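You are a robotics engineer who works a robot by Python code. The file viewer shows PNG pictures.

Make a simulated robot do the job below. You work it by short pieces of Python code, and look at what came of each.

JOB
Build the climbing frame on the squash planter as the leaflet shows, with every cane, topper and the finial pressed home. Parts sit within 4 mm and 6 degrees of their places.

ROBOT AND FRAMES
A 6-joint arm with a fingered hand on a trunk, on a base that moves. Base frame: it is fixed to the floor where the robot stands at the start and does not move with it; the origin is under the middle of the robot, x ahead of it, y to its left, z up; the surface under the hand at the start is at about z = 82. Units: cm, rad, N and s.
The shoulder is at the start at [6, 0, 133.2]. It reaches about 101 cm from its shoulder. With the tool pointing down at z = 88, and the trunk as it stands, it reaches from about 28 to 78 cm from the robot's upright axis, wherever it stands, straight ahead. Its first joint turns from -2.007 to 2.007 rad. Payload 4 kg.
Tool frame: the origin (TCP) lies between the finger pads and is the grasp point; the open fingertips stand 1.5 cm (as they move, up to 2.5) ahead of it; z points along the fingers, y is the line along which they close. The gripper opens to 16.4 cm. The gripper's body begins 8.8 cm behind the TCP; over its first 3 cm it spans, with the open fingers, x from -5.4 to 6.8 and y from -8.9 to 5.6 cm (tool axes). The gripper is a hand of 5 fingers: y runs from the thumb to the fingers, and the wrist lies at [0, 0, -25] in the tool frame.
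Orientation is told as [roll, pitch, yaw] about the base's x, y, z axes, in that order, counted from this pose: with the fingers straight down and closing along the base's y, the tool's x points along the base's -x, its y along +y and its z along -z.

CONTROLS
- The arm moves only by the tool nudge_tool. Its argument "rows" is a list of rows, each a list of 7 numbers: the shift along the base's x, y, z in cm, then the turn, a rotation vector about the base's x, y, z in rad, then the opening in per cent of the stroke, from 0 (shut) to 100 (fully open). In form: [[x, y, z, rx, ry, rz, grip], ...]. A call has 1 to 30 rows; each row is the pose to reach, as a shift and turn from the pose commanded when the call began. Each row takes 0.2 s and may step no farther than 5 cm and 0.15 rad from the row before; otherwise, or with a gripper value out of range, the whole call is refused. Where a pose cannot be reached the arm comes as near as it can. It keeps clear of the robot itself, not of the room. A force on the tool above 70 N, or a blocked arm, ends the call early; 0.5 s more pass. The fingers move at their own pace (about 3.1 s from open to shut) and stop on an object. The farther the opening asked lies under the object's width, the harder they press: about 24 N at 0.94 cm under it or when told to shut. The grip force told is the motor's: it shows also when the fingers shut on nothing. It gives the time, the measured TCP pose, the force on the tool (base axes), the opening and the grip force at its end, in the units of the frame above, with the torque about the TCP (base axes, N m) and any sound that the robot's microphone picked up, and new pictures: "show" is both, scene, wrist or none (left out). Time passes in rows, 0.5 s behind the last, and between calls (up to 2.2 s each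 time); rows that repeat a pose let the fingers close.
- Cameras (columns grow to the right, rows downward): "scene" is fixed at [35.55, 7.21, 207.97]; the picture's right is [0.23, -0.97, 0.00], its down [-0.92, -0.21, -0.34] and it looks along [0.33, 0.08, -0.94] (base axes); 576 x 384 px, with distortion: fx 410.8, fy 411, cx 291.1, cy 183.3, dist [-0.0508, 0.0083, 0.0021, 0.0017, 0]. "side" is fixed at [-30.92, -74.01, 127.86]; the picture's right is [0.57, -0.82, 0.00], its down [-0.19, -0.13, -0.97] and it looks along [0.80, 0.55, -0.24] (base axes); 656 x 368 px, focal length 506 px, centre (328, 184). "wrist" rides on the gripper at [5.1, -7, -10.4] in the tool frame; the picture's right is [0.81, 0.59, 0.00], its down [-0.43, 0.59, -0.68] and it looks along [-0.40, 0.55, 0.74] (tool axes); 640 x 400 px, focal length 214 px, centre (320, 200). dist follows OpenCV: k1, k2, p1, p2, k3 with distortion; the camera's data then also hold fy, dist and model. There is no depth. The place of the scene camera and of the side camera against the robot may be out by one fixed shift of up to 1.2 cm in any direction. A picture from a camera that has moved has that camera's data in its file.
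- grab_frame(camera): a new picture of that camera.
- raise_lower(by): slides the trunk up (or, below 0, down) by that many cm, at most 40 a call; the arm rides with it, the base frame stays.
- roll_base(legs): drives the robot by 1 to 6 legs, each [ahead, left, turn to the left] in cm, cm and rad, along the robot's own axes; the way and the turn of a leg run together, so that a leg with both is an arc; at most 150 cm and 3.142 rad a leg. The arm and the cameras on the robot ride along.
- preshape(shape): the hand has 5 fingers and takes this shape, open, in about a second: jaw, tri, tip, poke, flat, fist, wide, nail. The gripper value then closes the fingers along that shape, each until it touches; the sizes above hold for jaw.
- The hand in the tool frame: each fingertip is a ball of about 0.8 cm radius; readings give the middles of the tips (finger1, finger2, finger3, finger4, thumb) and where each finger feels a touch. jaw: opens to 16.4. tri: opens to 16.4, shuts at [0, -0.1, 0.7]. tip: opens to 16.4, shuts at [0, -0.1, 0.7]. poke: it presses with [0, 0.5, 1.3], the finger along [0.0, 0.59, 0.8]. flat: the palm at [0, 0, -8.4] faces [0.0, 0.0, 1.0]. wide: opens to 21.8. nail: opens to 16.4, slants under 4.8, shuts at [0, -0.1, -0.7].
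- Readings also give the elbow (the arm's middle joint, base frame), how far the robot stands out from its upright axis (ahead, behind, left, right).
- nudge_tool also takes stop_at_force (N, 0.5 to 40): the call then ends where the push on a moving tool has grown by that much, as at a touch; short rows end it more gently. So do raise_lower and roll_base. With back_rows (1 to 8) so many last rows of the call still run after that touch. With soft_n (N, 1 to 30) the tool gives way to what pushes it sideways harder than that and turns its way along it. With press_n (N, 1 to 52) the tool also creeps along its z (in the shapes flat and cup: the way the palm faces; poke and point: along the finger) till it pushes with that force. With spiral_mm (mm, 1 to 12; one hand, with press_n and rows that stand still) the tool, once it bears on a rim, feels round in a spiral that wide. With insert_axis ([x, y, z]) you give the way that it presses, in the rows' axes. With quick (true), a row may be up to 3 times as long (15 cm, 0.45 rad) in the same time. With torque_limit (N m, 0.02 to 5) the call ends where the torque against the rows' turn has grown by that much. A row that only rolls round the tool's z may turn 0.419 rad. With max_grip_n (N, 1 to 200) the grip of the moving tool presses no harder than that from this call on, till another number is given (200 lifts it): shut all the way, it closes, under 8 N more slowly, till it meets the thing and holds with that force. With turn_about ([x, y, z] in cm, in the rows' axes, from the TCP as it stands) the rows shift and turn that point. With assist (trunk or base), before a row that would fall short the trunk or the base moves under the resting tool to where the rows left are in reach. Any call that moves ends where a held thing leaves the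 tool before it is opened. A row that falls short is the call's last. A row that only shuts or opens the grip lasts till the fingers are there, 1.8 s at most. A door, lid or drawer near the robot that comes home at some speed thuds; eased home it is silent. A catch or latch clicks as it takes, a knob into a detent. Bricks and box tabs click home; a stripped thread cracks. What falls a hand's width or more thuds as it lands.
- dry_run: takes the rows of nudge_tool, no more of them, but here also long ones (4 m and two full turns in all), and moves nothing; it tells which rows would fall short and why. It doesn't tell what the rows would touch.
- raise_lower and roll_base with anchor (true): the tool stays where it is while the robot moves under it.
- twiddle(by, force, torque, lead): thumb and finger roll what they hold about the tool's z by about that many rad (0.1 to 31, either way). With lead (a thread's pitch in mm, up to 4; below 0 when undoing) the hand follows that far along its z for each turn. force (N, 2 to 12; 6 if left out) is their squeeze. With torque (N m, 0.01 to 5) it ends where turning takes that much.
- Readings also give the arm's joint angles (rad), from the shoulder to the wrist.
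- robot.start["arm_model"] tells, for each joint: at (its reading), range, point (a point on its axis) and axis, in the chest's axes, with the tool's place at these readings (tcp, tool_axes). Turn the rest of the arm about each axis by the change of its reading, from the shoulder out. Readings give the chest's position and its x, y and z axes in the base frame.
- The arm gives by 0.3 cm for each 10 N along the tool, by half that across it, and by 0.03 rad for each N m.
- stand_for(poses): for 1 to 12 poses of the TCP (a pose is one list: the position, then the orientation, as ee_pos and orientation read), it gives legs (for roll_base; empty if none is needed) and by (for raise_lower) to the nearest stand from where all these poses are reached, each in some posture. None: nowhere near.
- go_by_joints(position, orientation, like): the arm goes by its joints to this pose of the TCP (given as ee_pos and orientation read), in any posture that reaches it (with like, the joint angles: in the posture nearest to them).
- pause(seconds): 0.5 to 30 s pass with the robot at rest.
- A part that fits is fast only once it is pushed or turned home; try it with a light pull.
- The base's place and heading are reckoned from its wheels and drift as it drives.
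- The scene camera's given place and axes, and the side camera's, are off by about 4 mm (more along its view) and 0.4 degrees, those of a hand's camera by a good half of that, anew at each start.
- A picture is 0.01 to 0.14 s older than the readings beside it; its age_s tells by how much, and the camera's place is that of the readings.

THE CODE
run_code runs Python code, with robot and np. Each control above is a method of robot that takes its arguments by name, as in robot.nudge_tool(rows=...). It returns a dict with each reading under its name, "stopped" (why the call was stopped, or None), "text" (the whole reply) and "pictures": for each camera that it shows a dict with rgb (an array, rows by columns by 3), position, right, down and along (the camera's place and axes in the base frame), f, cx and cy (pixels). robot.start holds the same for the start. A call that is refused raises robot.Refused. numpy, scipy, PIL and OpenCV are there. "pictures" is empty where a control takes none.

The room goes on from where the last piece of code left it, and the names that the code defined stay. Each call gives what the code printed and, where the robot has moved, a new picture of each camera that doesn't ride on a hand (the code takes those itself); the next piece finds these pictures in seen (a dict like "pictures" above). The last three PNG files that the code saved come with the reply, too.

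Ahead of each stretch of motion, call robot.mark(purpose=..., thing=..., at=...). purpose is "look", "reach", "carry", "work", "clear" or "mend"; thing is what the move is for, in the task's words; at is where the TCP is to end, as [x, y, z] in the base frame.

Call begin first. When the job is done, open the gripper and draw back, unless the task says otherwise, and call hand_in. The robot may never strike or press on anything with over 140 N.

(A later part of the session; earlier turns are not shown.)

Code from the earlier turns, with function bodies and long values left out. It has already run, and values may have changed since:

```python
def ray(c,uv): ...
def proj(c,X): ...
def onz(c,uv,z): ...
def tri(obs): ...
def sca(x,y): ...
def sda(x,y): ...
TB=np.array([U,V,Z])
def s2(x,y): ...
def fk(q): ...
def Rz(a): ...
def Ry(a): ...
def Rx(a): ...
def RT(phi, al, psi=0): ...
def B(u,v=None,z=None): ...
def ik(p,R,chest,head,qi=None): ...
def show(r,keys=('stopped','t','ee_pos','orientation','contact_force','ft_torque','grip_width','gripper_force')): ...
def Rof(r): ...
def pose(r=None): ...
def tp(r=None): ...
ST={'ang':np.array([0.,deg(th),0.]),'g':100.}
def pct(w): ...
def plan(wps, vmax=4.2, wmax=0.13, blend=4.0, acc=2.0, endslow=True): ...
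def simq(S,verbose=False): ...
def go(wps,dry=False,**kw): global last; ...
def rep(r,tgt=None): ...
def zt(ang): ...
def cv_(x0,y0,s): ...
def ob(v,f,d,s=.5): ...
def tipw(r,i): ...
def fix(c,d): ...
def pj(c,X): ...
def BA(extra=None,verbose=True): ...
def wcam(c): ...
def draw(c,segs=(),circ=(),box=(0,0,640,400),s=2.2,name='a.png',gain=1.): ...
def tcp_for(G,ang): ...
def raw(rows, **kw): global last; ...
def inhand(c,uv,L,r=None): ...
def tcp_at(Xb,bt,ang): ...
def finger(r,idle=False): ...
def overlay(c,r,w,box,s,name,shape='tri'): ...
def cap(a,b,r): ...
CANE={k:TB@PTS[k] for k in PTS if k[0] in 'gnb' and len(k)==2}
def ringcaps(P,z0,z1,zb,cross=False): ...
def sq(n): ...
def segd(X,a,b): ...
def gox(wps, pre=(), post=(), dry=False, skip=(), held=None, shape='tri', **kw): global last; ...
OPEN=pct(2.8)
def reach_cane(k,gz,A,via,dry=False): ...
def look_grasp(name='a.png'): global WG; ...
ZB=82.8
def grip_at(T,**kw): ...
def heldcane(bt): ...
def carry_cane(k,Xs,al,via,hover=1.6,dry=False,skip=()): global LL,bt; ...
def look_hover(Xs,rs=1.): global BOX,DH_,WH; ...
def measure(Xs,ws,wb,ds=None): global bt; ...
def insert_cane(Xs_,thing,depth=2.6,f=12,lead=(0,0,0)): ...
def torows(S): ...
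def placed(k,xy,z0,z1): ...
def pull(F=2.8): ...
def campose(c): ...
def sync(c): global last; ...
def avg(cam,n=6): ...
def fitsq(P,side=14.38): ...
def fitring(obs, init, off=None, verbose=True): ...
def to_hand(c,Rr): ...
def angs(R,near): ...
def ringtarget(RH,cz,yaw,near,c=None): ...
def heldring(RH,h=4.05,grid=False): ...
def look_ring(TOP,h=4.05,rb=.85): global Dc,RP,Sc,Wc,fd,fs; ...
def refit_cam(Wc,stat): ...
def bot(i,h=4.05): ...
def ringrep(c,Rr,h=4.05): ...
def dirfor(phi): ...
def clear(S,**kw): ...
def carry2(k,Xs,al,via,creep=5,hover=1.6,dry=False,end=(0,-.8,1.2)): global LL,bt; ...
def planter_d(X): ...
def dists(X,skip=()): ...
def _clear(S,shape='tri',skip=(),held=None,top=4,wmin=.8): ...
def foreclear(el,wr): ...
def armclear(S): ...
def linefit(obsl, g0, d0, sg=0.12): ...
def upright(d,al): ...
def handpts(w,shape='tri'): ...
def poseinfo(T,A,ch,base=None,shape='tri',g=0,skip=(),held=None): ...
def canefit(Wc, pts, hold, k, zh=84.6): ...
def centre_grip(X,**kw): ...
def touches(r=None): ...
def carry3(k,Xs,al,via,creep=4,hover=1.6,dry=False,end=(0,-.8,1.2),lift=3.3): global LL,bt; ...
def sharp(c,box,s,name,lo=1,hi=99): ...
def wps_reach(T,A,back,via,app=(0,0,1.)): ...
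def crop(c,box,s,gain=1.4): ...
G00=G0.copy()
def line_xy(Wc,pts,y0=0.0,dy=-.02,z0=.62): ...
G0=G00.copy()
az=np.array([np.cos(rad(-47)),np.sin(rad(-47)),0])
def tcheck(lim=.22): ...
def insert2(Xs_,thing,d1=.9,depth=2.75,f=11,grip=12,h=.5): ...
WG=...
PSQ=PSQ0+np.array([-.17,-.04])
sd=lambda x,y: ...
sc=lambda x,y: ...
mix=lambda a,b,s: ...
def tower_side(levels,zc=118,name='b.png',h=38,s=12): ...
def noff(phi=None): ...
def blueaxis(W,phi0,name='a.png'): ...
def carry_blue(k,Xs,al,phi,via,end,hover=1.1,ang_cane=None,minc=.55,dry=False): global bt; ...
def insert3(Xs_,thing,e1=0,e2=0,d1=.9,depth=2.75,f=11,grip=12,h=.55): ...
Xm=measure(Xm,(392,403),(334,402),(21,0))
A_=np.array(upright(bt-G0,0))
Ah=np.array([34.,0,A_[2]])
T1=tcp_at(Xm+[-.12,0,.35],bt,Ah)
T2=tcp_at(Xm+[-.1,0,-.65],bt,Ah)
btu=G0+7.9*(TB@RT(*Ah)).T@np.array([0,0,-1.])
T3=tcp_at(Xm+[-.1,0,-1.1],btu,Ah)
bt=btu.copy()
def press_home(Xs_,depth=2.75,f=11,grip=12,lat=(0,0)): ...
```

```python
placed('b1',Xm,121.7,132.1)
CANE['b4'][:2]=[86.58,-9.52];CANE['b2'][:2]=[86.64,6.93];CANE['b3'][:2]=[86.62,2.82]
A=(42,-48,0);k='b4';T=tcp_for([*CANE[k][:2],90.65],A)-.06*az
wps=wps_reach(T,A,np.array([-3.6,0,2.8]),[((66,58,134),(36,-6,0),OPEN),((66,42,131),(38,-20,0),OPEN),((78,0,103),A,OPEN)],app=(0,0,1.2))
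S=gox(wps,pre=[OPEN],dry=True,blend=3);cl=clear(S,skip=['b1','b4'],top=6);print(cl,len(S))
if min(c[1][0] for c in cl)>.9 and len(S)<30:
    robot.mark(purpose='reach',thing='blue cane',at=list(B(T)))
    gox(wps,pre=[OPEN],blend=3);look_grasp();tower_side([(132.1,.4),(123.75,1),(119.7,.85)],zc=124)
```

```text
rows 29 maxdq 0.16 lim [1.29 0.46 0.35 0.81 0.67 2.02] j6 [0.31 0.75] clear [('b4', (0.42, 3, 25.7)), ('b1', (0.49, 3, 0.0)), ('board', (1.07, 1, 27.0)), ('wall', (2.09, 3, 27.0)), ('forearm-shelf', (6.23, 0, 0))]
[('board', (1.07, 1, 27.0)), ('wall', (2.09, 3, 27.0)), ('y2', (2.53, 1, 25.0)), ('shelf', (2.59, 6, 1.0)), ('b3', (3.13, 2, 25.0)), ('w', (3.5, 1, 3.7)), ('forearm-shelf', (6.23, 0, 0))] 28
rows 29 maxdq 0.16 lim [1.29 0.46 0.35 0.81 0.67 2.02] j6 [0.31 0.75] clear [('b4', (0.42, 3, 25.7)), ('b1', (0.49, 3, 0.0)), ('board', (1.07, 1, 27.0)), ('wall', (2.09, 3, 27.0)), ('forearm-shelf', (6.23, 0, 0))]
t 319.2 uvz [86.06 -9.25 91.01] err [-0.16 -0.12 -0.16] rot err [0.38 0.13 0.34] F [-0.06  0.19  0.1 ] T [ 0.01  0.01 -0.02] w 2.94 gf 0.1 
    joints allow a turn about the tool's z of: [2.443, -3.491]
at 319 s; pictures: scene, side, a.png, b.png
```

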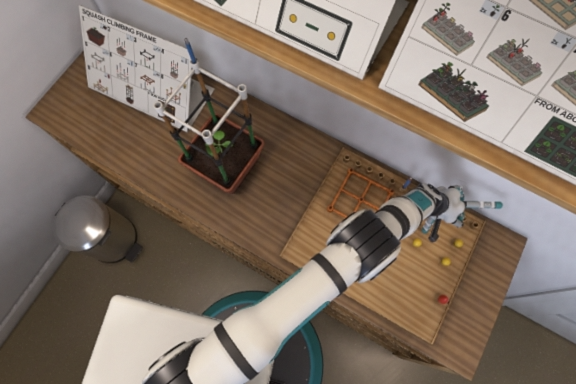

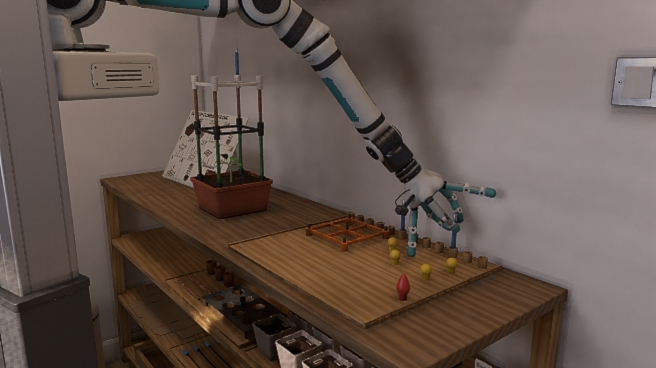

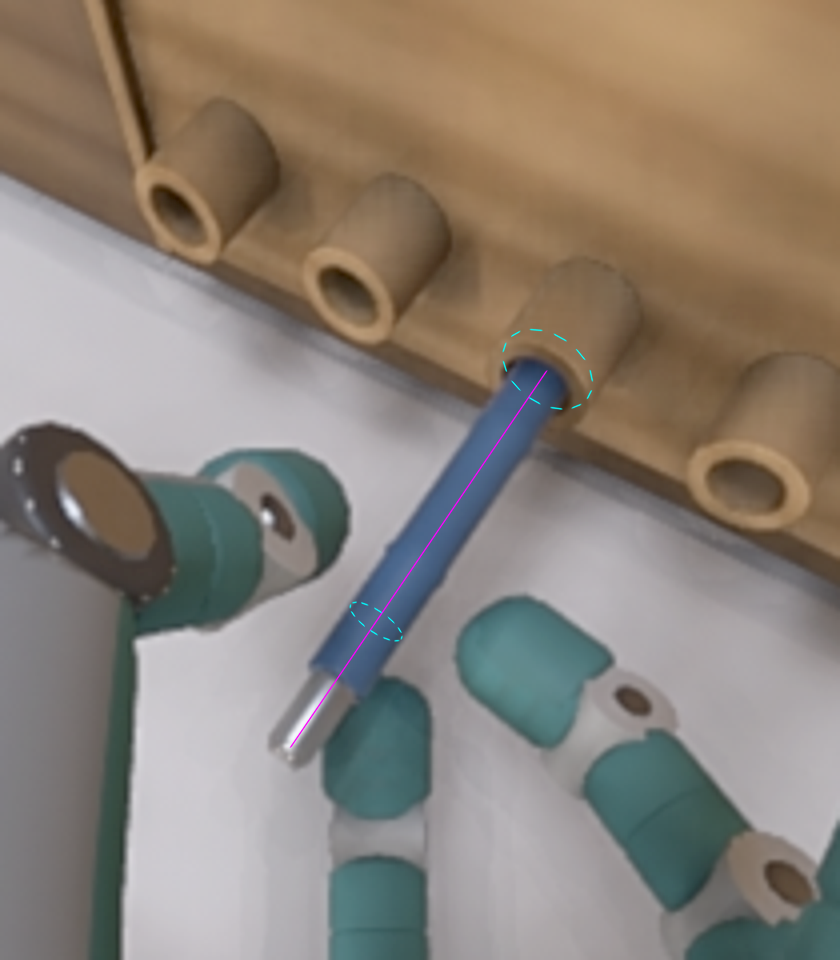

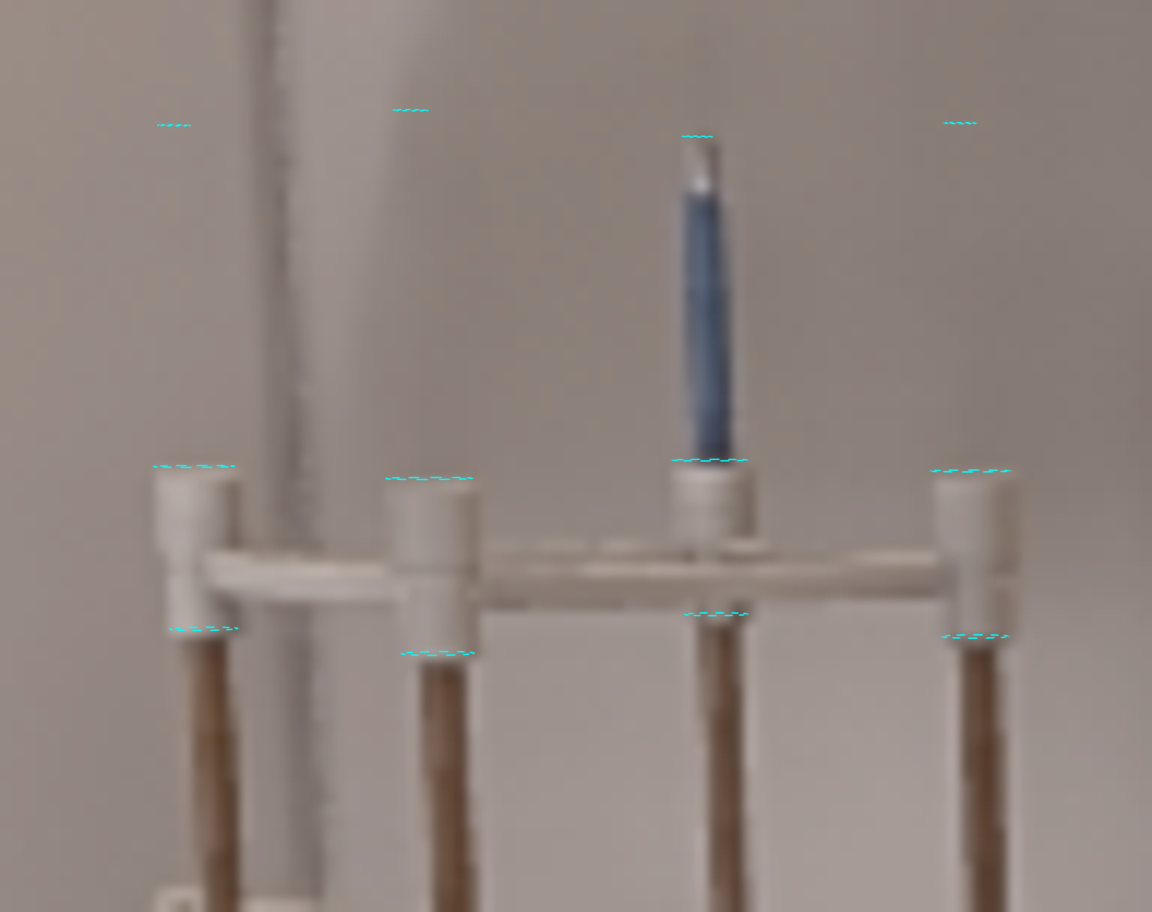

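```python
def pick_measure(k,holds,pts,zh=84.76):
    Wc=wcam(WG);cw=cv_(230,30,4);p,R=pose()
    Hs=[onz(Wc,cw(*h),zh) for h in holds];Hm=np.mean(Hs,0);print('holder',TB@Hm)
    x=canefit(Wc,[cw(*q) for q in pts],pj(Wc,Hm),k,zh=zh)
    X=B(x[0]+x[2],x[1]+x[3],(p+R@G0)[2]);print('cane',TB@X,'in tool',R.T@(X-p),'shift',TB@(X-p-R@G0));return X
X=pick_measure('b4',[(349,294),(749,485)],[(337,680),(416,566),(508,425),(291,748)])
X=X-B(*(.05*az));p,R=pose()
if np.linalg.norm(X-p-R@G0)<.4:
    centre_grip(X,max_grip_n=5.5);noff()
```

```text
holder [86.58 -9.56 84.76]
res [ 0.2 -1.1  1.2  0.2 -0.5 -0.3  0.1  0.3]
cane [86.58 -9.56 90.49] in tool [-0.14  0.09  0.74] shift [ 0.23 -0.04  0.  ]
t 321.6 uvz [86.2  -9.09 90.94]  rot err [0.38 0.13 0.34] F [-0.55 -0.27  1.1 ] T [-0.03  0.03  0.02] w 0.85 gf 5.3 
    mean force: [0.06, 0.1, 0.4]
    touch: [-, [0.55, 0.45, 0.82], [-0.54, 0.47, 0.46], -, [-0.05, -0.4, 0.69]]
    joints allow a turn about the tool's z of: [2.618, -3.491]
offset across cane: fingers -0.01 thumb -0.08
at 322 s; pictures: scene, side
```

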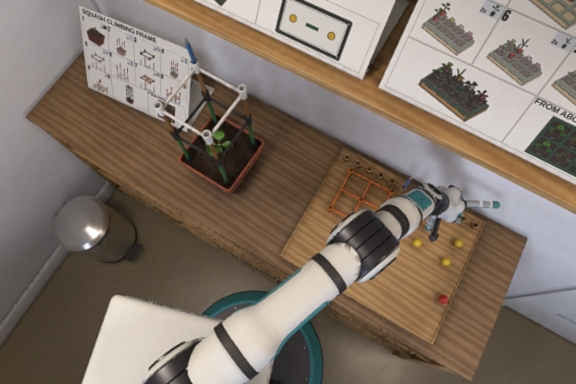

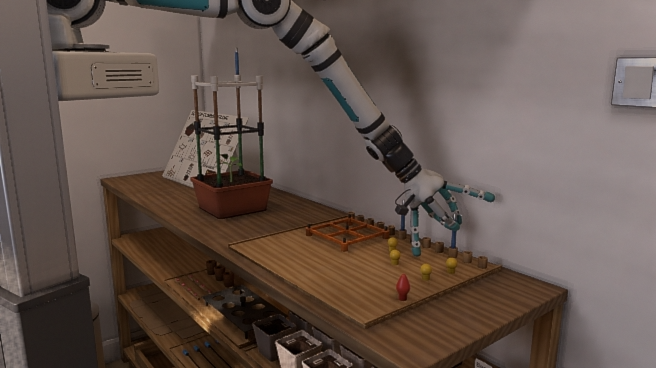

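```python
LL=(tp()+TB@pose()[1]@G0)[2]-ZB;print('LL',LL)
Xs=np.r_[PSQ[1],123.72]
robot.mark(purpose='carry',thing='blue cane',at=list(B(Xs+[-.9,0,9.3])))
raw([[0,0,1.,0],[0,0,2.3,0],[0,0,3.4,0]]);o=noff()
via=[((79,-2,105),-43),((67,36,130),-16),((67.5,47,133.8),-4)]
if max(map(abs,o))<.22:
    r=carry_blue('b4',Xs,0,38,via,(-1.5,-1.2,.4),ang_cane=33,minc=.35)
```

```text
LL 7.676304574361438
t 322.6 uvz [86.24 -9.05 94.52]  rot err [ 0.33 -0.03  0.45] F [ 0.06 -0.19  0.  ] T [0.01 0.03 0.02] w 0.85 gf 5.6 
    touch: [-, [0.42, 0.57, 0.72], [-0.41, 0.52, 0.59], -, [-0.02, -0.54, 0.62]]
    joints allow a turn about the tool's z of: [2.618, -3.491]
offset across cane: fingers -0.02 thumb -0.01
rows 23 maxdq 0.17 lim [1.29 0.39 0.3  0.67 0.89 2.01] j6 [0.3  0.53] clear [('w', (0.4, 9, 22.0)), ('shelf', (2.07, 6, 21.7)), ('n1', (3.25, 9, 22.0)), ('wall', (3.47, 3, 0.0)), ('forearm-shelf', (7.81, 0, 0))]
[('w', (0.4, 9, 22.0)), ('shelf', (2.07, 6, 21.7)), ('n1', (3.25, 9, 22.0)), ('wall', (3.47, 3, 0.0)), ('y2', (3.92, 1, 0.0)), ('board', (4.76, 9, 0.0)), ('forearm-shelf', (7.81, 0, 0))] [ 71.98  54.38 132.96]
rows 23 maxdq 0.17 lim [1.29 0.39 0.3  0.67 0.89 2.01] j6 [0.3  0.53] clear [('w', (0.4, 9, 22.0)), ('shelf', (2.07, 6, 21.7)), ('n1', (3.25, 9, 22.0)), ('wall', (3.47, 3, 0.0)), ('forearm-shelf', (7.81, 0, 0))]
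t 328.3 uvz [ 72.05  54.21 132.89] err [ 0.07 -0.17 -0.07] rot err [-0.14 -0.03 -0.32] F [ 0.79 -1.23  0.4 ] T [-0.    0.01 -0.01] w 0.77 gf 5.1 
    touch: [-, [0.36, 0.51, 0.73], [-0.37, 0.48, 0.51], -, [-0.02, -0.42, 0.63]]
    joints allow a turn about the tool's z of: [3.316, -2.618]
pred bottom px [367.22 437.05] socket px [432.62 369.43]
at 328 s; pictures: scene, side, a.png, b.png
```

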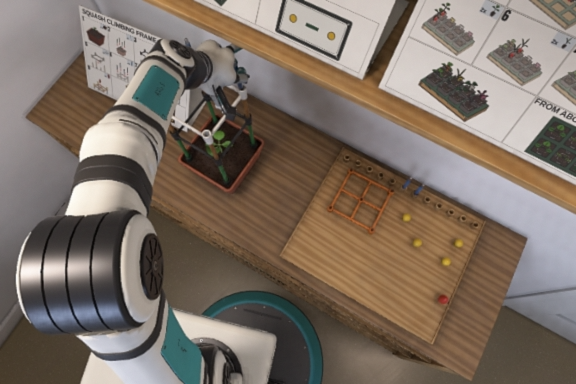

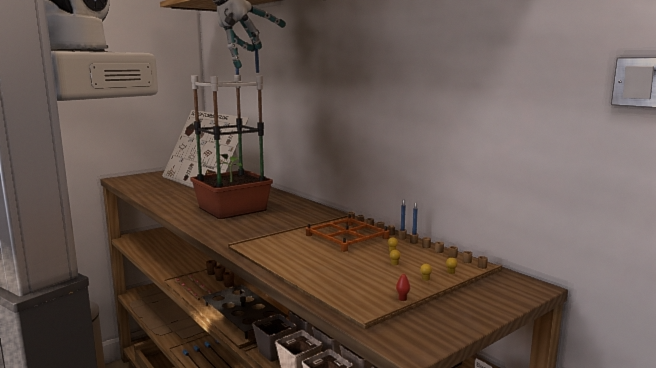

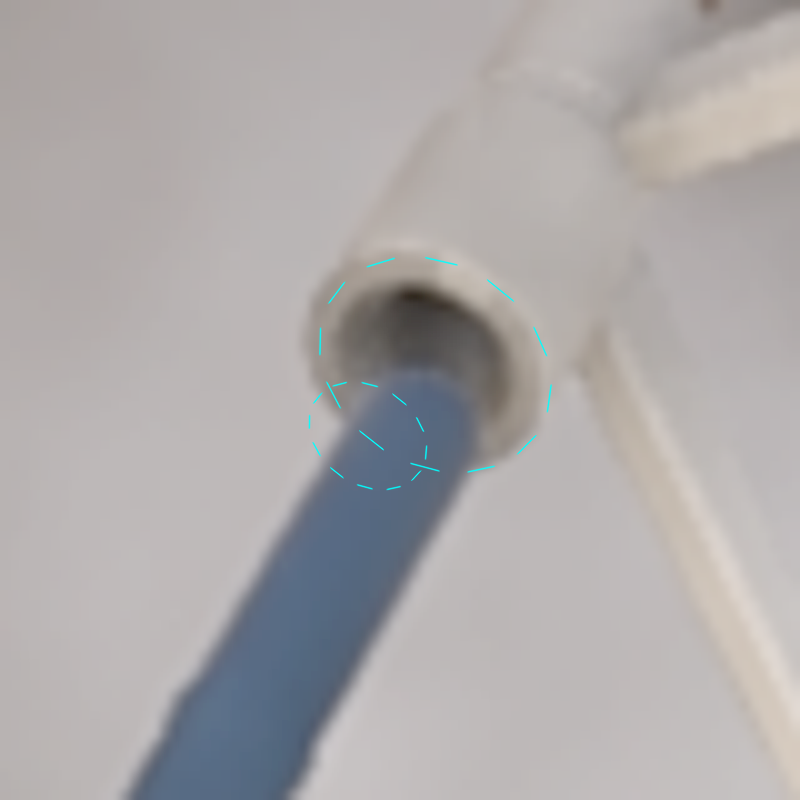

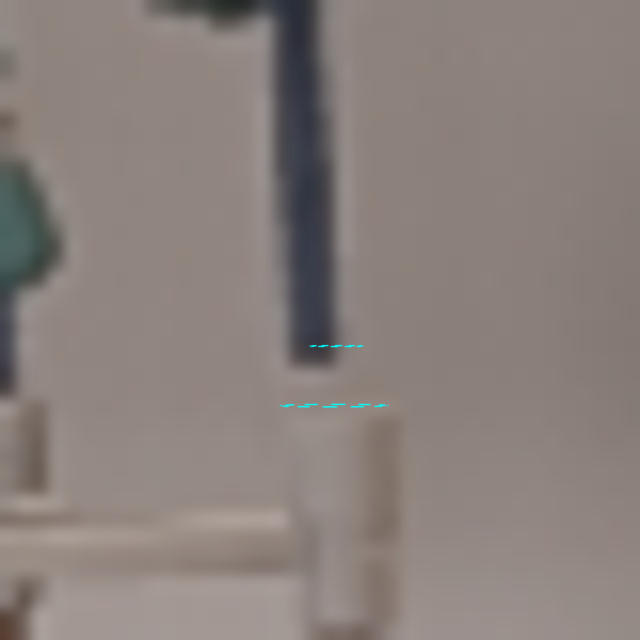

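```python
Xm=measure(Xs,(422,360),(416,421),(-29,-49))
A_=np.array(upright(bt-G0,0));T1=tcp_at(Xm+[0,0,.55],bt,A_);c=_clear(np.r_[T1,A_,0],skip=['b4'],top=1);print(c)
if c[0][1][0]>1.4:
    r=insert3(Xm+[-.05,0,0],'blue cane')
    if r is None: look_hover(Xm)
```

```text
socket [ 73.07  54.22 123.72] foot-socket [-0.55 -0.03  1.  ] L 7.74 res [ 0.97 -0.03  0.41  0.85 -1.01] upright [36.53  0.   -1.16]
[('shelf', (1.95, 6, 0.0))]
t 329.8 uvz [ 72.6   54.48 130.9 ] err [-0.04  0.21 -0.16] rot err [ 0.22  0.07 -0.11] F [ 0.27 -0.55  0.  ] T [-0.01  0.01  0.  ] w 0.77 gf 5.3 
    touch: [-, [0.42, 0.46, 0.82], [-0.38, 0.55, 0.5], -, [-0.05, -0.64, 0.64]]
    joints allow a turn about the tool's z of: [3.316, -2.618]
foot-socket [-0.06  0.23 -1.06]
t 331.7 uvz [ 72.74  54.25 129.91]  rot err [ 0.07 -0.37 -0.11] F [-0.33 -1.67  3.5 ] T [-0.   -0.03  0.02] w 0.86 gf 12.3 STOP:stopped in row 5: the force on the tool changed by as much as was asked; the commanded pose now lies on the row's line, as far along as the tool got
    touch: [-, [0.36, 0.52, 0.73], [-0.41, 0.48, 0.54], -, [-0.05, -0.62, 0.6]]
    joints allow a turn about the tool's z of: [3.316, -2.618]
    heard: snap
    stopped in row 5: the force on the tool changed by as much as was asked; the commanded pose now lies on the row's line, as far along as the tool got
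foot-socket [ 0.14 -0.   -2.05]
at 332 s; pictures: scene, side
```

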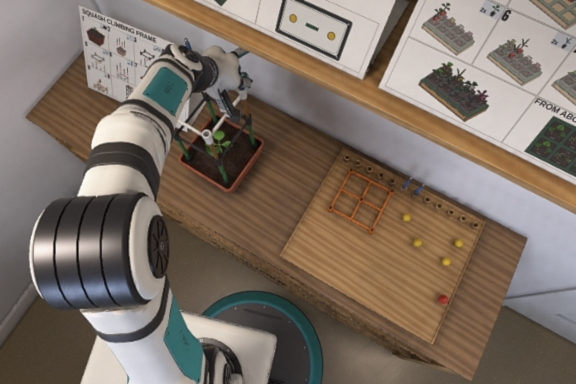

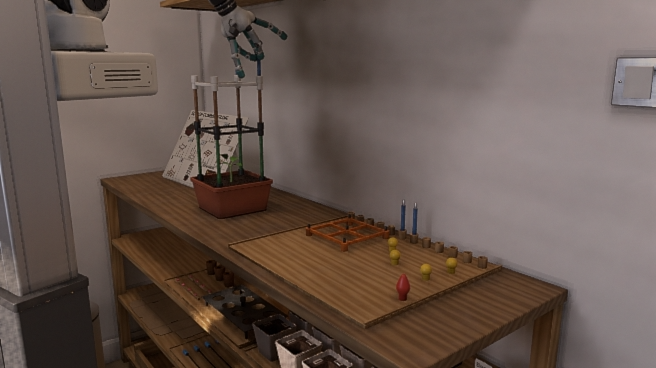

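```python
placed('b4',Xm,121.7,132.1)
for kk in('b2','b3'):
  for ph in(28,32):
    for al in(-47,-52,-57):
        A=(ph,al,0);o=poseinfo(tcp_for([*CANE[kk][:2],90.7],A),A,140,g=OPEN,skip=[kk,'b2']);print(kk,A,'j6',o[0][5],o[4])
```

```text
b2 (28, -47, 0) j6 0.38 [('wall', (1.1, 3, 0.0)), ('b3', (1.55, 5, 0.0)), ('o', (1.56, 1, 0.0))]
b2 (28, -52, 0) j6 0.44 [('wall', (0.88, 3, 0.0)), ('o', (1.71, 1, 0.0)), ('b3', (1.74, 5, 0.0))]
b2 (28, -57, 0) j6 0.51 [('wall', (0.7, 3, 0.0)), ('b3', (1.93, 5, 0.0)), ('o', (1.97, 1, 0.0))]
b2 (32, -47, 0) j6 0.37 [('o', (0.91, 1, 0.0)), ('wall', (1.37, 3, 0.0)), ('b3', (1.55, 5, 0.0))]
b2 (32, -52, 0) j6 0.43 [('o', (1.12, 1, 0.0)), ('wall', (1.13, 3, 0.0)), ('b3', (1.74, 5, 0.0))]
b2 (32, -57, 0) j6 0.5 [('wall', (0.92, 3, 0.0)), ('o', (1.46, 1, 0.0)), ('b3', (1.93, 5, 0.0))]
b3 (28, -47, 0) j6 0.37 [('wall', (1.12, 3, 0.0)), ('o', (1.93, 1, 0.0)), ('board', (3.6, 1, 0.0))]
b3 (28, -52, 0) j6 0.43 [('wall', (0.9, 3, 0.0)), ('o', (1.58, 1, 0.0)), ('board', (3.6, 1, 0.0))]
b3 (28, -57, 0) j6 0.5 [('wall', (0.72, 3, 0.0)), ('o', (1.45, 1, 0.0)), ('board', (3.6, 1, 0.0))]
b3 (32, -47, 0) j6 0.34 [('wall', (1.39, 3, 0.0)), ('o', (1.47, 1, 0.0)), ('board', (2.87, 1, 0.0))]
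b3 (32, -52, 0) j6 0.41 [('o', (0.98, 1, 0.0)), ('wall', (1.15, 3, 0.0)), ('board', (2.87, 1, 0.0))]
b3 (32, -57, 0) j6 0.48 [('o', (0.74, 1, 0.0)), ('wall', (0.94, 3, 0.0)), ('board', (2.87, 1, 0.0))]
at 332 s; pictures: none, as the robot has not moved
```

```python
A=(30,-47,0);k='b2';T=tcp_for([*CANE[k][:2],90.7],A)-.05*az
wps=wps_reach(T,A,np.array([-3.6,0,2.8]),[((67,42,133),(36,-12,0),OPEN),((70,30,124),(33,-28,0),OPEN),((79.5,14,104),A,OPEN)],app=(0,0,1.))
S=gox(wps,pre=[OPEN],dry=True,blend=3);cl=clear(S,skip=['b2','b4'],top=6);print(cl,len(S))
if min(c[1][0] for c in cl)>.9 and len(S)<30:
    robot.mark(purpose='reach',thing='blue cane',at=list(B(T)))
    gox(wps,pre=[OPEN],blend=3);look_grasp();tower_side([(132.1,.4),(123.75,1),(119.7,.85)],zc=124)
```

```text
rows 22 maxdq 0.14 lim [1.5  0.41 0.4  1.64 0.87 2.67] j6 [0.37 0.54] clear [('b4', (0.45, 3, 0.3)), ('b2', (0.49, 3, 18.7)), ('o', (1.21, 1, 20.0)), ('wall', (1.27, 3, 20.0)), ('forearm-shelf', (6.22, 0, 0))]
[('o', (1.21, 1, 20.0)), ('wall', (1.27, 3, 20.0)), ('b3', (1.6, 5, 20.0)), ('board', (3.23, 1, 20.0)), ('shelf', (3.49, 6, 1.0)), ('w', (3.56, 1, 0.0)), ('forearm-shelf', (6.22, 0, 0))] 21
rows 22 maxdq 0.14 lim [1.5  0.41 0.4  1.64 0.87 2.67] j6 [0.37 0.54] clear [('b4', (0.45, 3, 0.3)), ('b2', (0.49, 3, 18.7)), ('o', (1.21, 1, 20.0)), ('wall', (1.27, 3, 20.0)), ('forearm-shelf', (6.22, 0, 0))]
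t 338.3 uvz [86.33  7.3  91.42] err [-0.04  0.08  0.11] rot err [0.42 0.26 0.3 ] F [ 0.65 -0.43 -0.1 ] T [ 0.   -0.04  0.02] w 2.78 gf 0.0 
    joints allow a turn about the tool's z of: [2.967, -2.967]
at 338 s; pictures: scene, side, a.png, b.png
```

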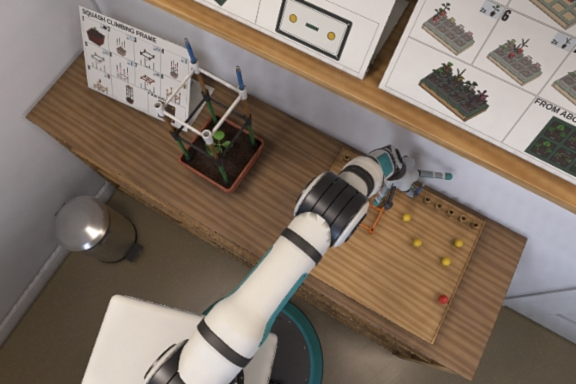

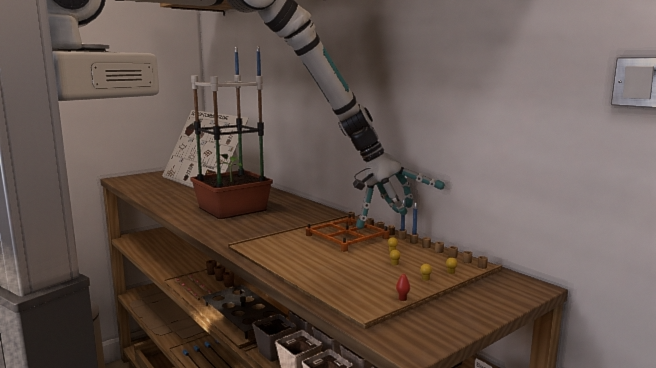

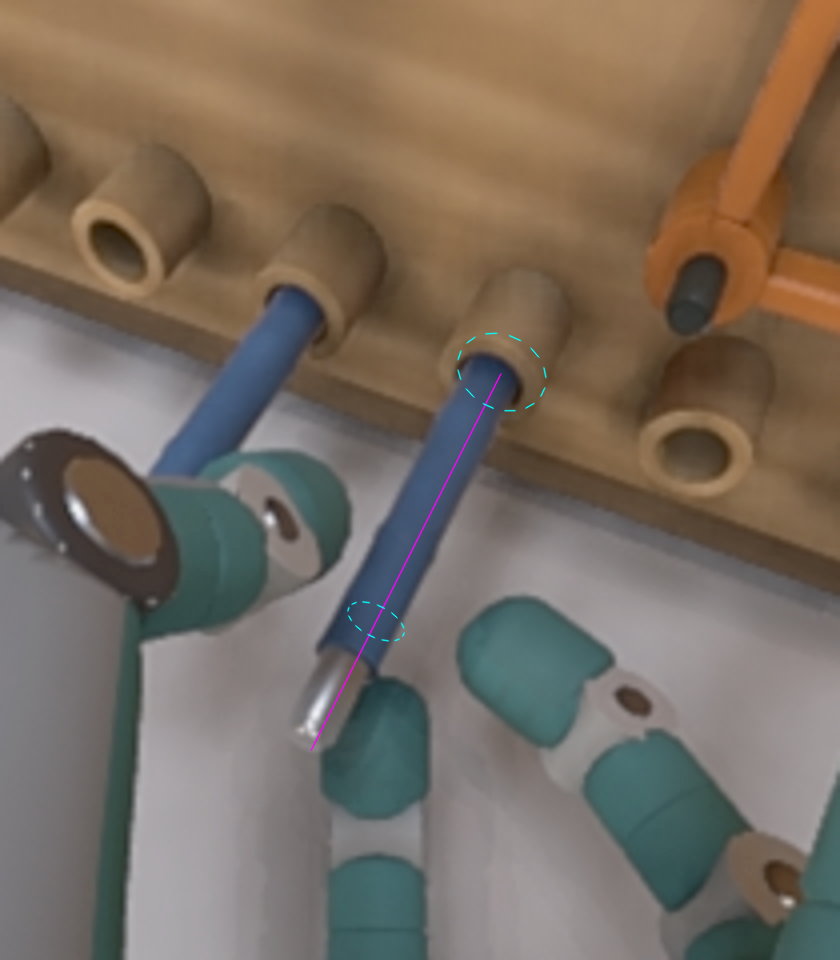

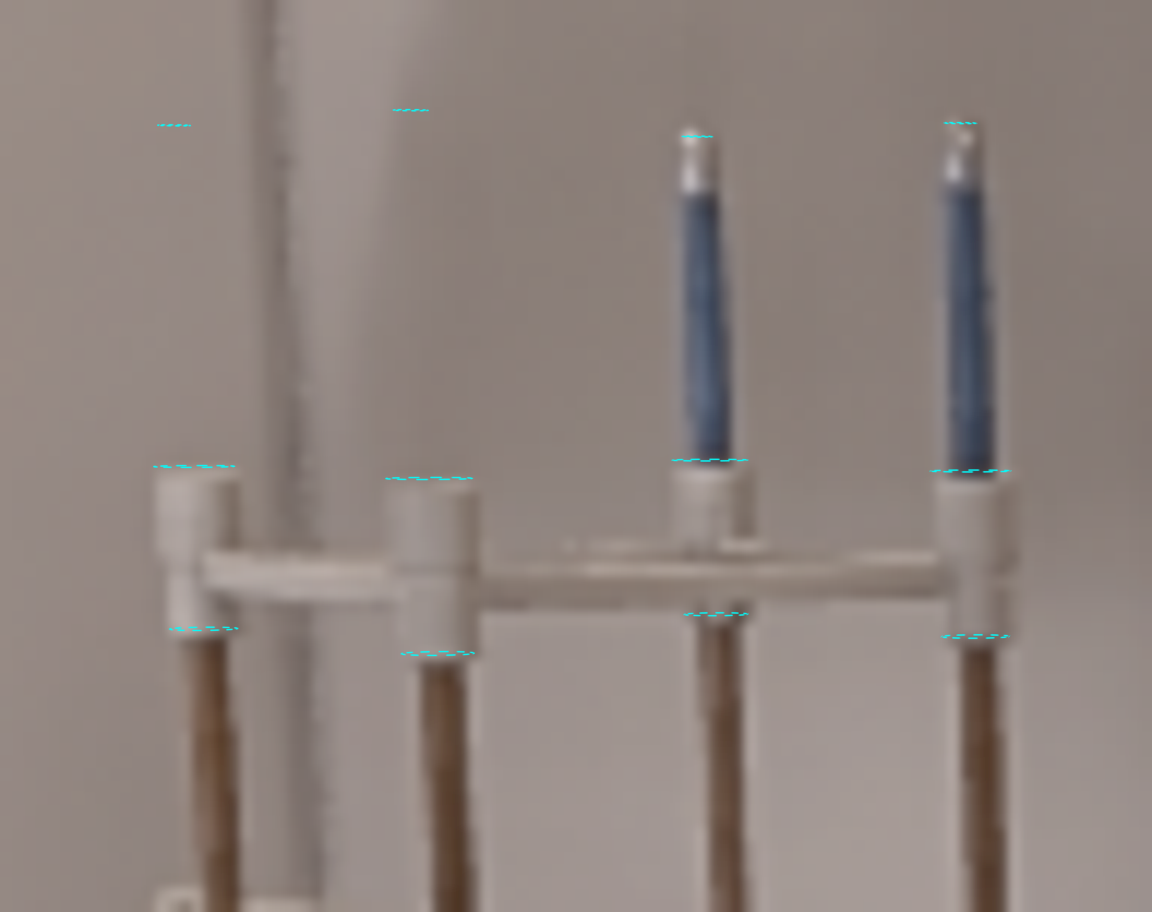

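```python
X=pick_measure('b2',[(300,308),(696,453)],[(347,658),(406,545),(466,420),(312,732)])
X=X-B(*(.04*az));p,R=pose();ok=False
if np.linalg.norm(X-p-R@G0)<.4:
    centre_grip(X,max_grip_n=5.5);ok=max(map(abs,noff()))<.17
if ok:
    LL=(tp()+TB@pose()[1]@G0)[2]-ZB;print('LL',LL)
    Xs=np.r_[PSQ[3],123.72]
    robot.mark(purpose='carry',thing='blue cane',at=list(B(Xs+[-.3,0,9.5])))
    raw([[0,0,1.,0],[0,0,2.3,0],[0,0,3.4,0]]);o=noff()
    via=[((80,12,105),-43),((64,36,130),-14),((59.5,50,134.6),-2)]
    if max(map(abs,o))<.22:
        r=carry_blue('b2',Xs,10,27,via,(0,-3,.8),ang_cane=27,hover=1.3,minc=.5)
```

```text
holder [86.58  6.95 84.76]
res [ 0.9 -0.6  1.7 -0.9 -1.3 -0.7  0.1  0.6]
cane [86.58  6.94 90.88] in tool [-0.11 -0.12  0.68] shift [ 0.03 -0.13 -0.  ]
t 340.7 uvz [86.35  7.26 91.37]  rot err [0.42 0.26 0.3 ] F [-0.96 -0.29 -1.  ] T [-0.01 -0.   -0.03] w 0.7 gf 5.1 
    mean force: [-0.01, 0.04, 0.08]
    touch: [-, [0.39, 0.5, 0.77], [-0.42, 0.46, 0.61], -, [-0.02, -0.51, 0.65]]
    joints allow a turn about the tool's z of: [2.967, -2.967]
offset across cane: fingers -0.05 thumb -0.03
LL 8.030462296594791
t 341.8 uvz [86.32  7.22 94.85]  rot err [0.46 0.17 0.36] F [-0.33  0.74 -0.6 ] T [ 0.02 -0.    0.03] w 0.7 gf 5.8 
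    touch: [-, [0.43, 0.54, 0.68], [-0.31, 0.47, 0.6], -, [-0.05, -0.51, 0.73]]
    joints allow a turn about the tool's z of: [2.967, -2.967]
offset across cane: fingers 0.04 thumb -0.1
rows 24 maxdq 0.14 lim [1.33 0.31 0.35 1.68 0.66 2.45] j6 [0.31 0.76] clear [('w', (0.61, 9, 23.0)), ('wall', (2.38, 4, 0.0)), ('o', (3.15, 9, 0.0)), ('b3', (3.18, 9, 0.0)), ('forearm-shelf', (6.32, 0, 0))]
[('w', (0.61, 9, 23.0)), ('wall', (2.38, 4, 0.0)), ('o', (3.15, 9, 0.0)), ('b3', (3.18, 9, 0.0)), ('n3', (3.51, 9, 23.0)), ('n4', (4.54, 9, 17.3)), ('forearm-shelf', (6.32, 0, 0))] [ 59.03  69.35 133.61]
rows 24 maxdq 0.14 lim [1.33 0.31 0.35 1.68 0.66 2.45] j6 [0.31 0.76] clear [('w', (0.61, 9, 23.0)), ('wall', (2.38, 4, 0.0)), ('o', (3.15, 9, 0.0)), ('b3', (3.18, 9, 0.0)), ('forearm-shelf', (6.32, 0, 0))]
t 347.9 uvz [ 59.19  69.42 133.54] err [ 0.16  0.07 -0.07] rot err [-0.16 -0.22 -0.04] F [ 0.44 -0.08 -1.  ] T [ 0.01 -0.03 -0.04] w 0.66 gf 5.5 
    touch: [-, [0.37, 0.47, 0.65], [-0.34, 0.57, 0.62], -, [-0.01, -0.57, 0.63]]
    joints allow a turn about the tool's z of: [3.491, -2.443]
pred bottom px [375.83 453.78] socket px [437.98 350.63]
at 348 s; pictures: scene, side, a.png, b.png
```

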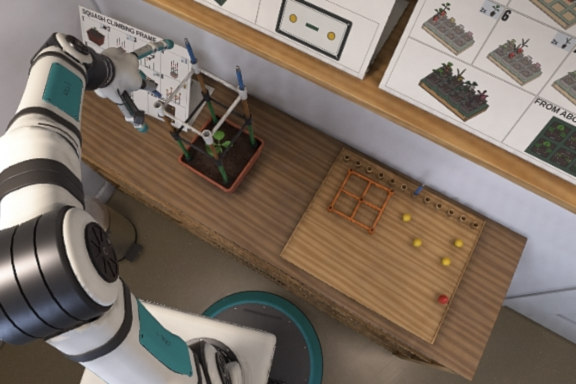

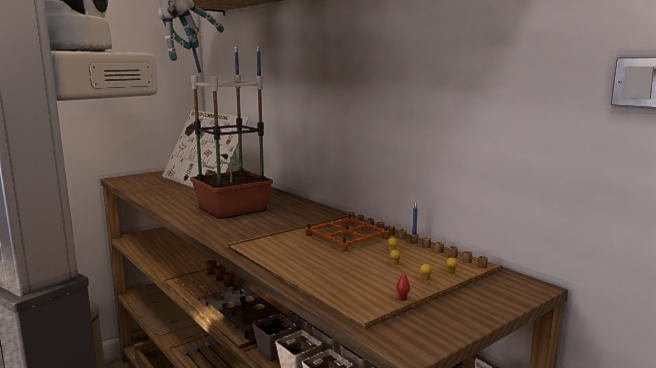

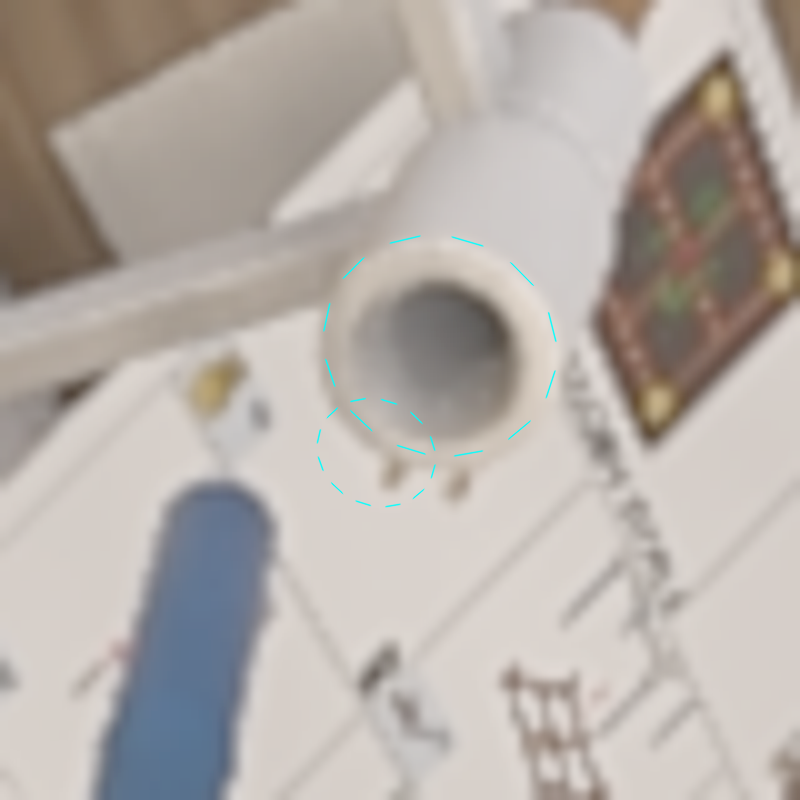

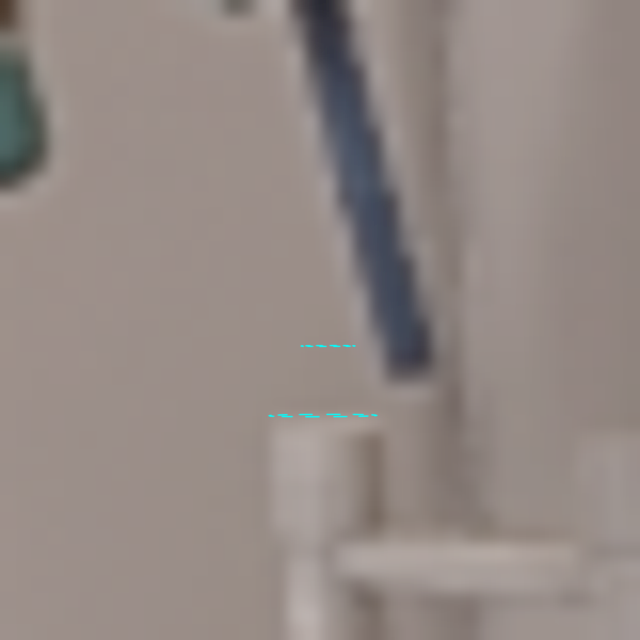

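```python
bt_keep=bt.copy();LL0=LL
Xm=measure(Xs,(437,355),(217,533),(84,-44))
LL=LL0+.5;bt=bt_keep.copy();Xm=measure(Xs,(437,355),(217,533),(84,-44))
p,R=pose();draw(wcam(WH),segs=[(p+R@(G0-2.4*(bt-G0)/LL),p+R@bt)],circ=[(p+R@bt,.5)],box=(230,30,440,270),s=4,name='a.png',gain=1.3)
```

```text
socket [ 59.33  69.38 123.72] foot-socket [1.98 0.43 1.06] L 8.48 res [ 0.44 -0.27  2.99  0.11 -2.5 ] upright [14.42 10.    0.63]
socket [ 59.33  69.38 123.72] foot-socket [2.06 0.54 0.9 ] L 8.65 res [ 0.86 -0.11  0.78  0.61 -1.08] upright [14.09 10.    3.22]
at 348 s; pictures: a.png
```

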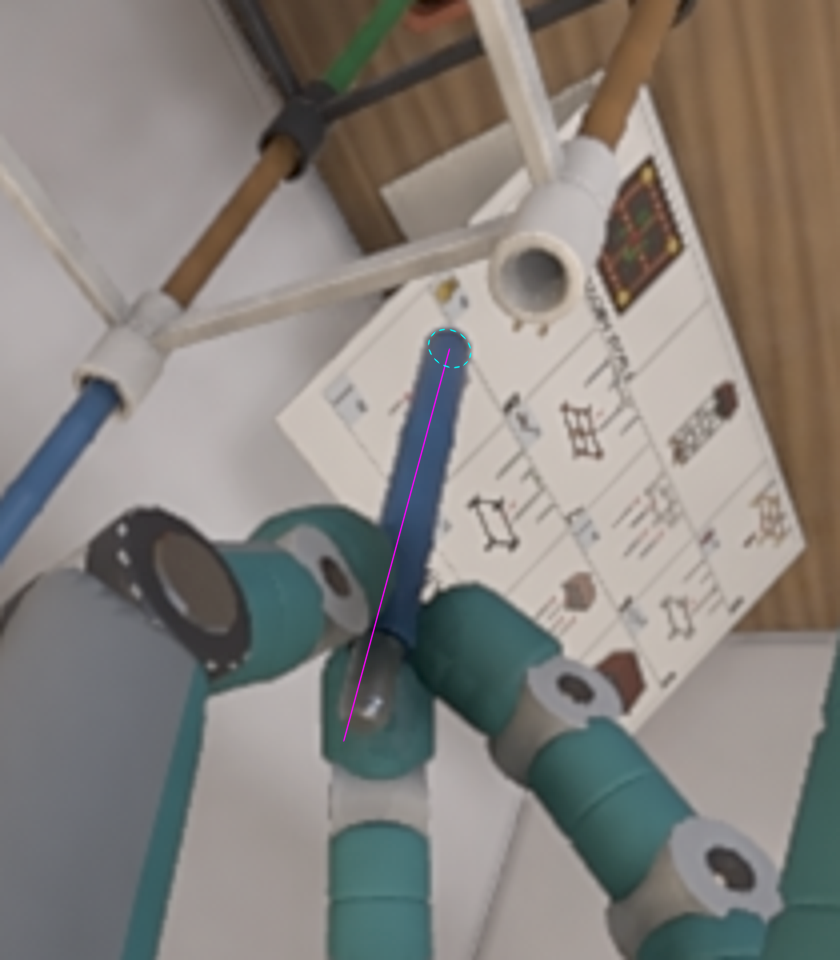

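```python
G0=np.array([.2,0.,.62]);LL=np.linalg.norm(bt-G0);A_=np.array(upright(bt-G0,10));print(A_)
T1=tcp_at(Xm+[0,0,.75],bt,A_);robot.mark(purpose='carry',thing='blue cane',at=list(B(T1)))
gox([(T1,A_,0,1.)],held=heldcane(bt),skip=['b2'],wmax=.1,vmax=2);look_hover(Xm)
```

```text
[12.79 10.    2.05]
rows 6 maxdq 0.09 lim [1.33 0.63 0.8  2.39 0.42 2.13] j6 [0.75 0.99] clear [('w', (0.08, 9, 5.0)), ('n3', (2.97, 9, 4.3)), ('b1', (4.89, 4, 5.0)), ('shelf', (6.09, 4, 0.0)), ('forearm-shelf', (10.45, 0, 0))]
t 349.6 uvz [ 59.17  69.26 133.75] err [-0.22 -0.13  0.03] rot err [ 0.18  0.05 -0.01] F [-0.45 -0.24 -0.8 ] T [0.02 0.03 0.02] w 0.75 gf 5.6 
    touch: [-, [0.49, 0.56, 0.72], [-0.32, 0.52, 0.58], -, [0.01, -0.58, 0.66]]
    joints allow a turn about the tool's z of: [3.84, -2.094]
pred bottom px [403.91 412.14] socket px [400.94 393.91]
at 350 s; pictures: scene, side, a.png, b.png
```

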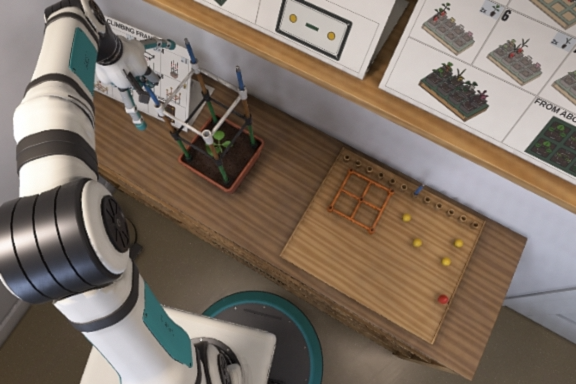

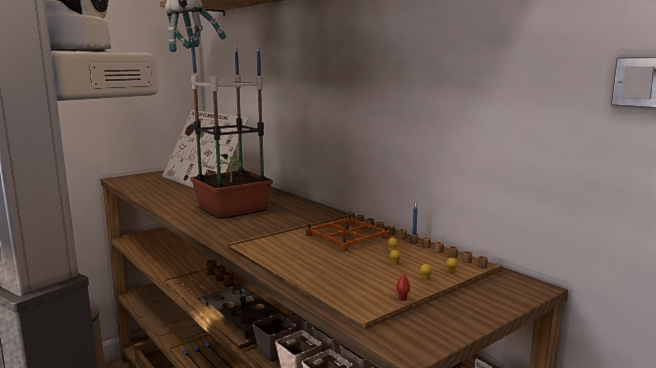

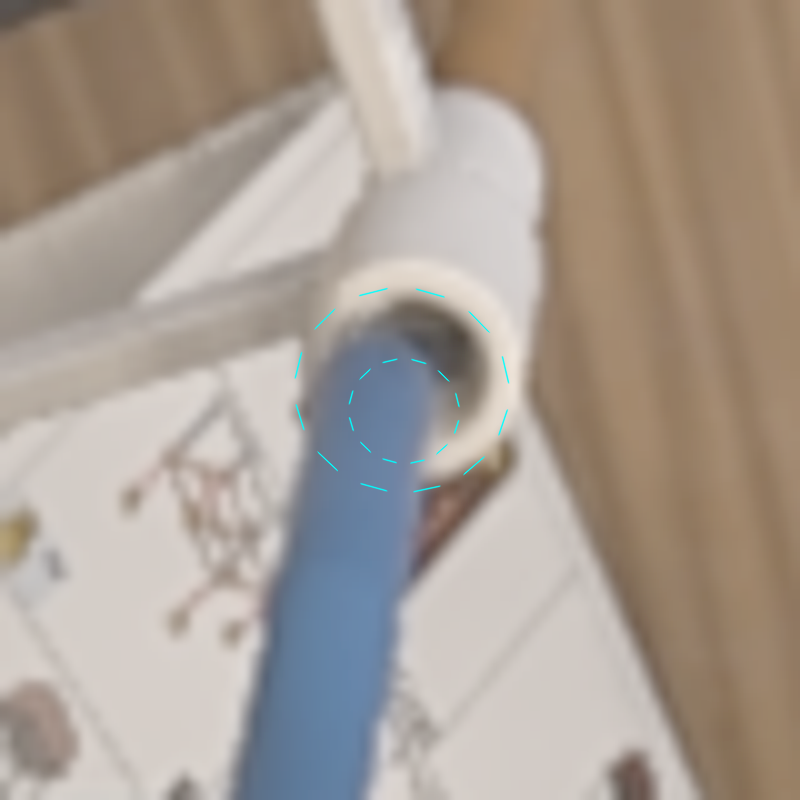

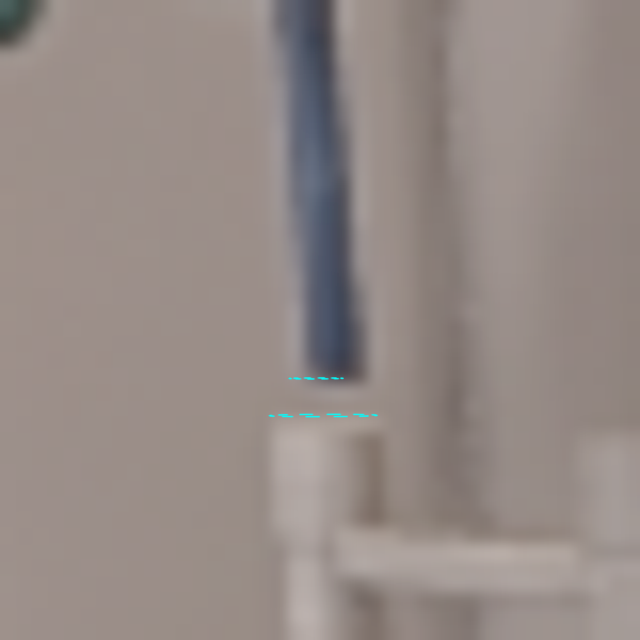

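```python
Xm=measure(Xm,(413,371),(377,378),(10,-40))
r=insert3(Xm+[-.05,.05,0],'blue cane',h=.45)
if r is None: look_hover(Xm)
```

```text
socket [ 59.15  69.21 123.72] foot-socket [ 0.1  -0.37  0.74] L 8.57 res [ 0.3   0.02 -0.24  0.25  0.1 ] upright [ 12.98  10.   -10.02]
t 353.5 uvz [ 59.11  69.33 131.98] err [-0.05  0.09 -0.05] rot err [-0.13  0.34 -0.44] F [ 0.49  0.46 -0.9 ] T [ 0.02  0.02 -0.04] w 0.75 gf 5.6 
    touch: [-, [0.4, 0.57, 0.69], [-0.32, 0.46, 0.64], -, [-0.02, -0.48, 0.58]]
    joints allow a turn about the tool's z of: [3.665, -2.269]
foot-socket [-0.1   0.06 -0.95]
t 354.9 uvz [ 59.13  69.27 130.77]  rot err [ 0.1  -0.03 -0.19] F [ 0.22 -0.04 10.1 ] T [-0.03 -0.03 -0.03] w 0.78 gf 12.3 
    touch: [-, [0.37, 0.54, 0.6], [-0.29, 0.51, 0.5], -, [0.01, -0.56, 0.52]]
    joints allow a turn about the tool's z of: [3.491, -2.269]
    heard: snap
foot-socket [-0.03  0.05 -2.16]
at 355 s; pictures: scene, side
```

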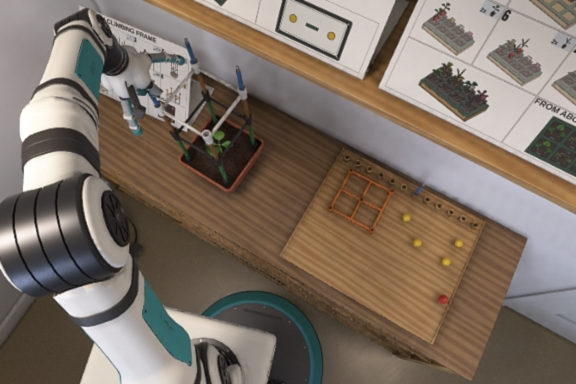

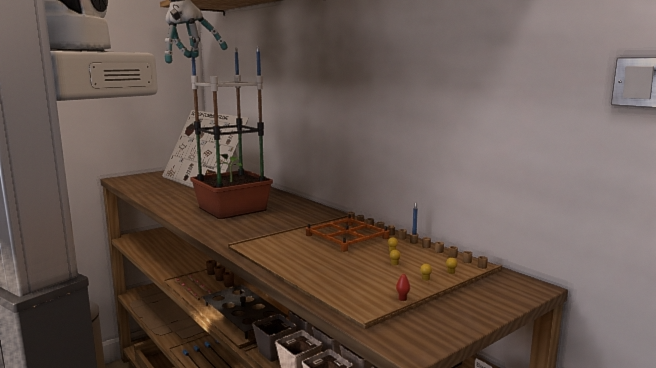

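```python
G0=G00.copy();placed('b2',Xm,121.7,132.1)
A=(31,-47,0);k='b3';CANE['b3'][:2]=[86.58,2.84];T=tcp_for([*CANE[k][:2],90.35],A)-.04*az
wps=wps_reach(T,A,np.array([-1.3,0,4.2]),[((58.5,52,134.5),(19,-2,-6),OPEN),((65,32,126),(25,-22,-2),OPEN),((79.5,10,104),A,OPEN)],app=(0,0,1.))
S=gox(wps,pre=[OPEN],dry=True,blend=3);cl=clear(S,skip=['b2','b3'],top=6);print(cl,len(S))
if min(c[1][0] for c in cl)>.9 and len(S)<30:
    robot.mark(purpose='reach',thing='blue cane',at=list(B(T)))
    gox(wps,pre=[OPEN],blend=3);look_grasp();tower_side([(132.1,.4),(123.75,1),(119.7,.85)],zc=124)
```

```text
rows 27 maxdq 0.14 lim [1.4  0.37 0.36 1.62 0.43 2.37] j6 [0.33 0.99] clear [('b3', (0.42, 3, 23.3)), ('b2', (0.72, 3, 0.3)), ('o', (1.28, 1, 25.0)), ('wall', (1.39, 3, 25.0)), ('forearm-shelf', (6.58, 0, 0))]
[('o', (1.28, 1, 25.0)), ('wall', (1.39, 3, 25.0)), ('board', (2.7, 1, 25.0)), ('y1', (4.18, 1, 25.0)), ('b1', (5.4, 4, 0.0)), ('shelf', (5.85, 6, 12.7)), ('forearm-shelf', (6.58, 0, 0))] 26
rows 27 maxdq 0.14 lim [1.4  0.37 0.36 1.62 0.43 2.37] j6 [0.33 0.99] clear [('b3', (0.42, 3, 23.3)), ('b2', (0.72, 3, 0.3)), ('o', (1.28, 1, 25.0)), ('wall', (1.39, 3, 25.0)), ('forearm-shelf', (6.58, 0, 0))]
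t 363.1 uvz [86.3   2.84 91.  ] err [-0.01 -0.3   0.05] rot err [-0.13  0.27 -0.13] F [-0.43  0.39 -0.3 ] T [-0.02  0.01  0.  ] w 2.79 gf 0.0 
    joints allow a turn about the tool's z of: [2.967, -2.967]
at 363 s; pictures: scene, side, a.png, b.png
```

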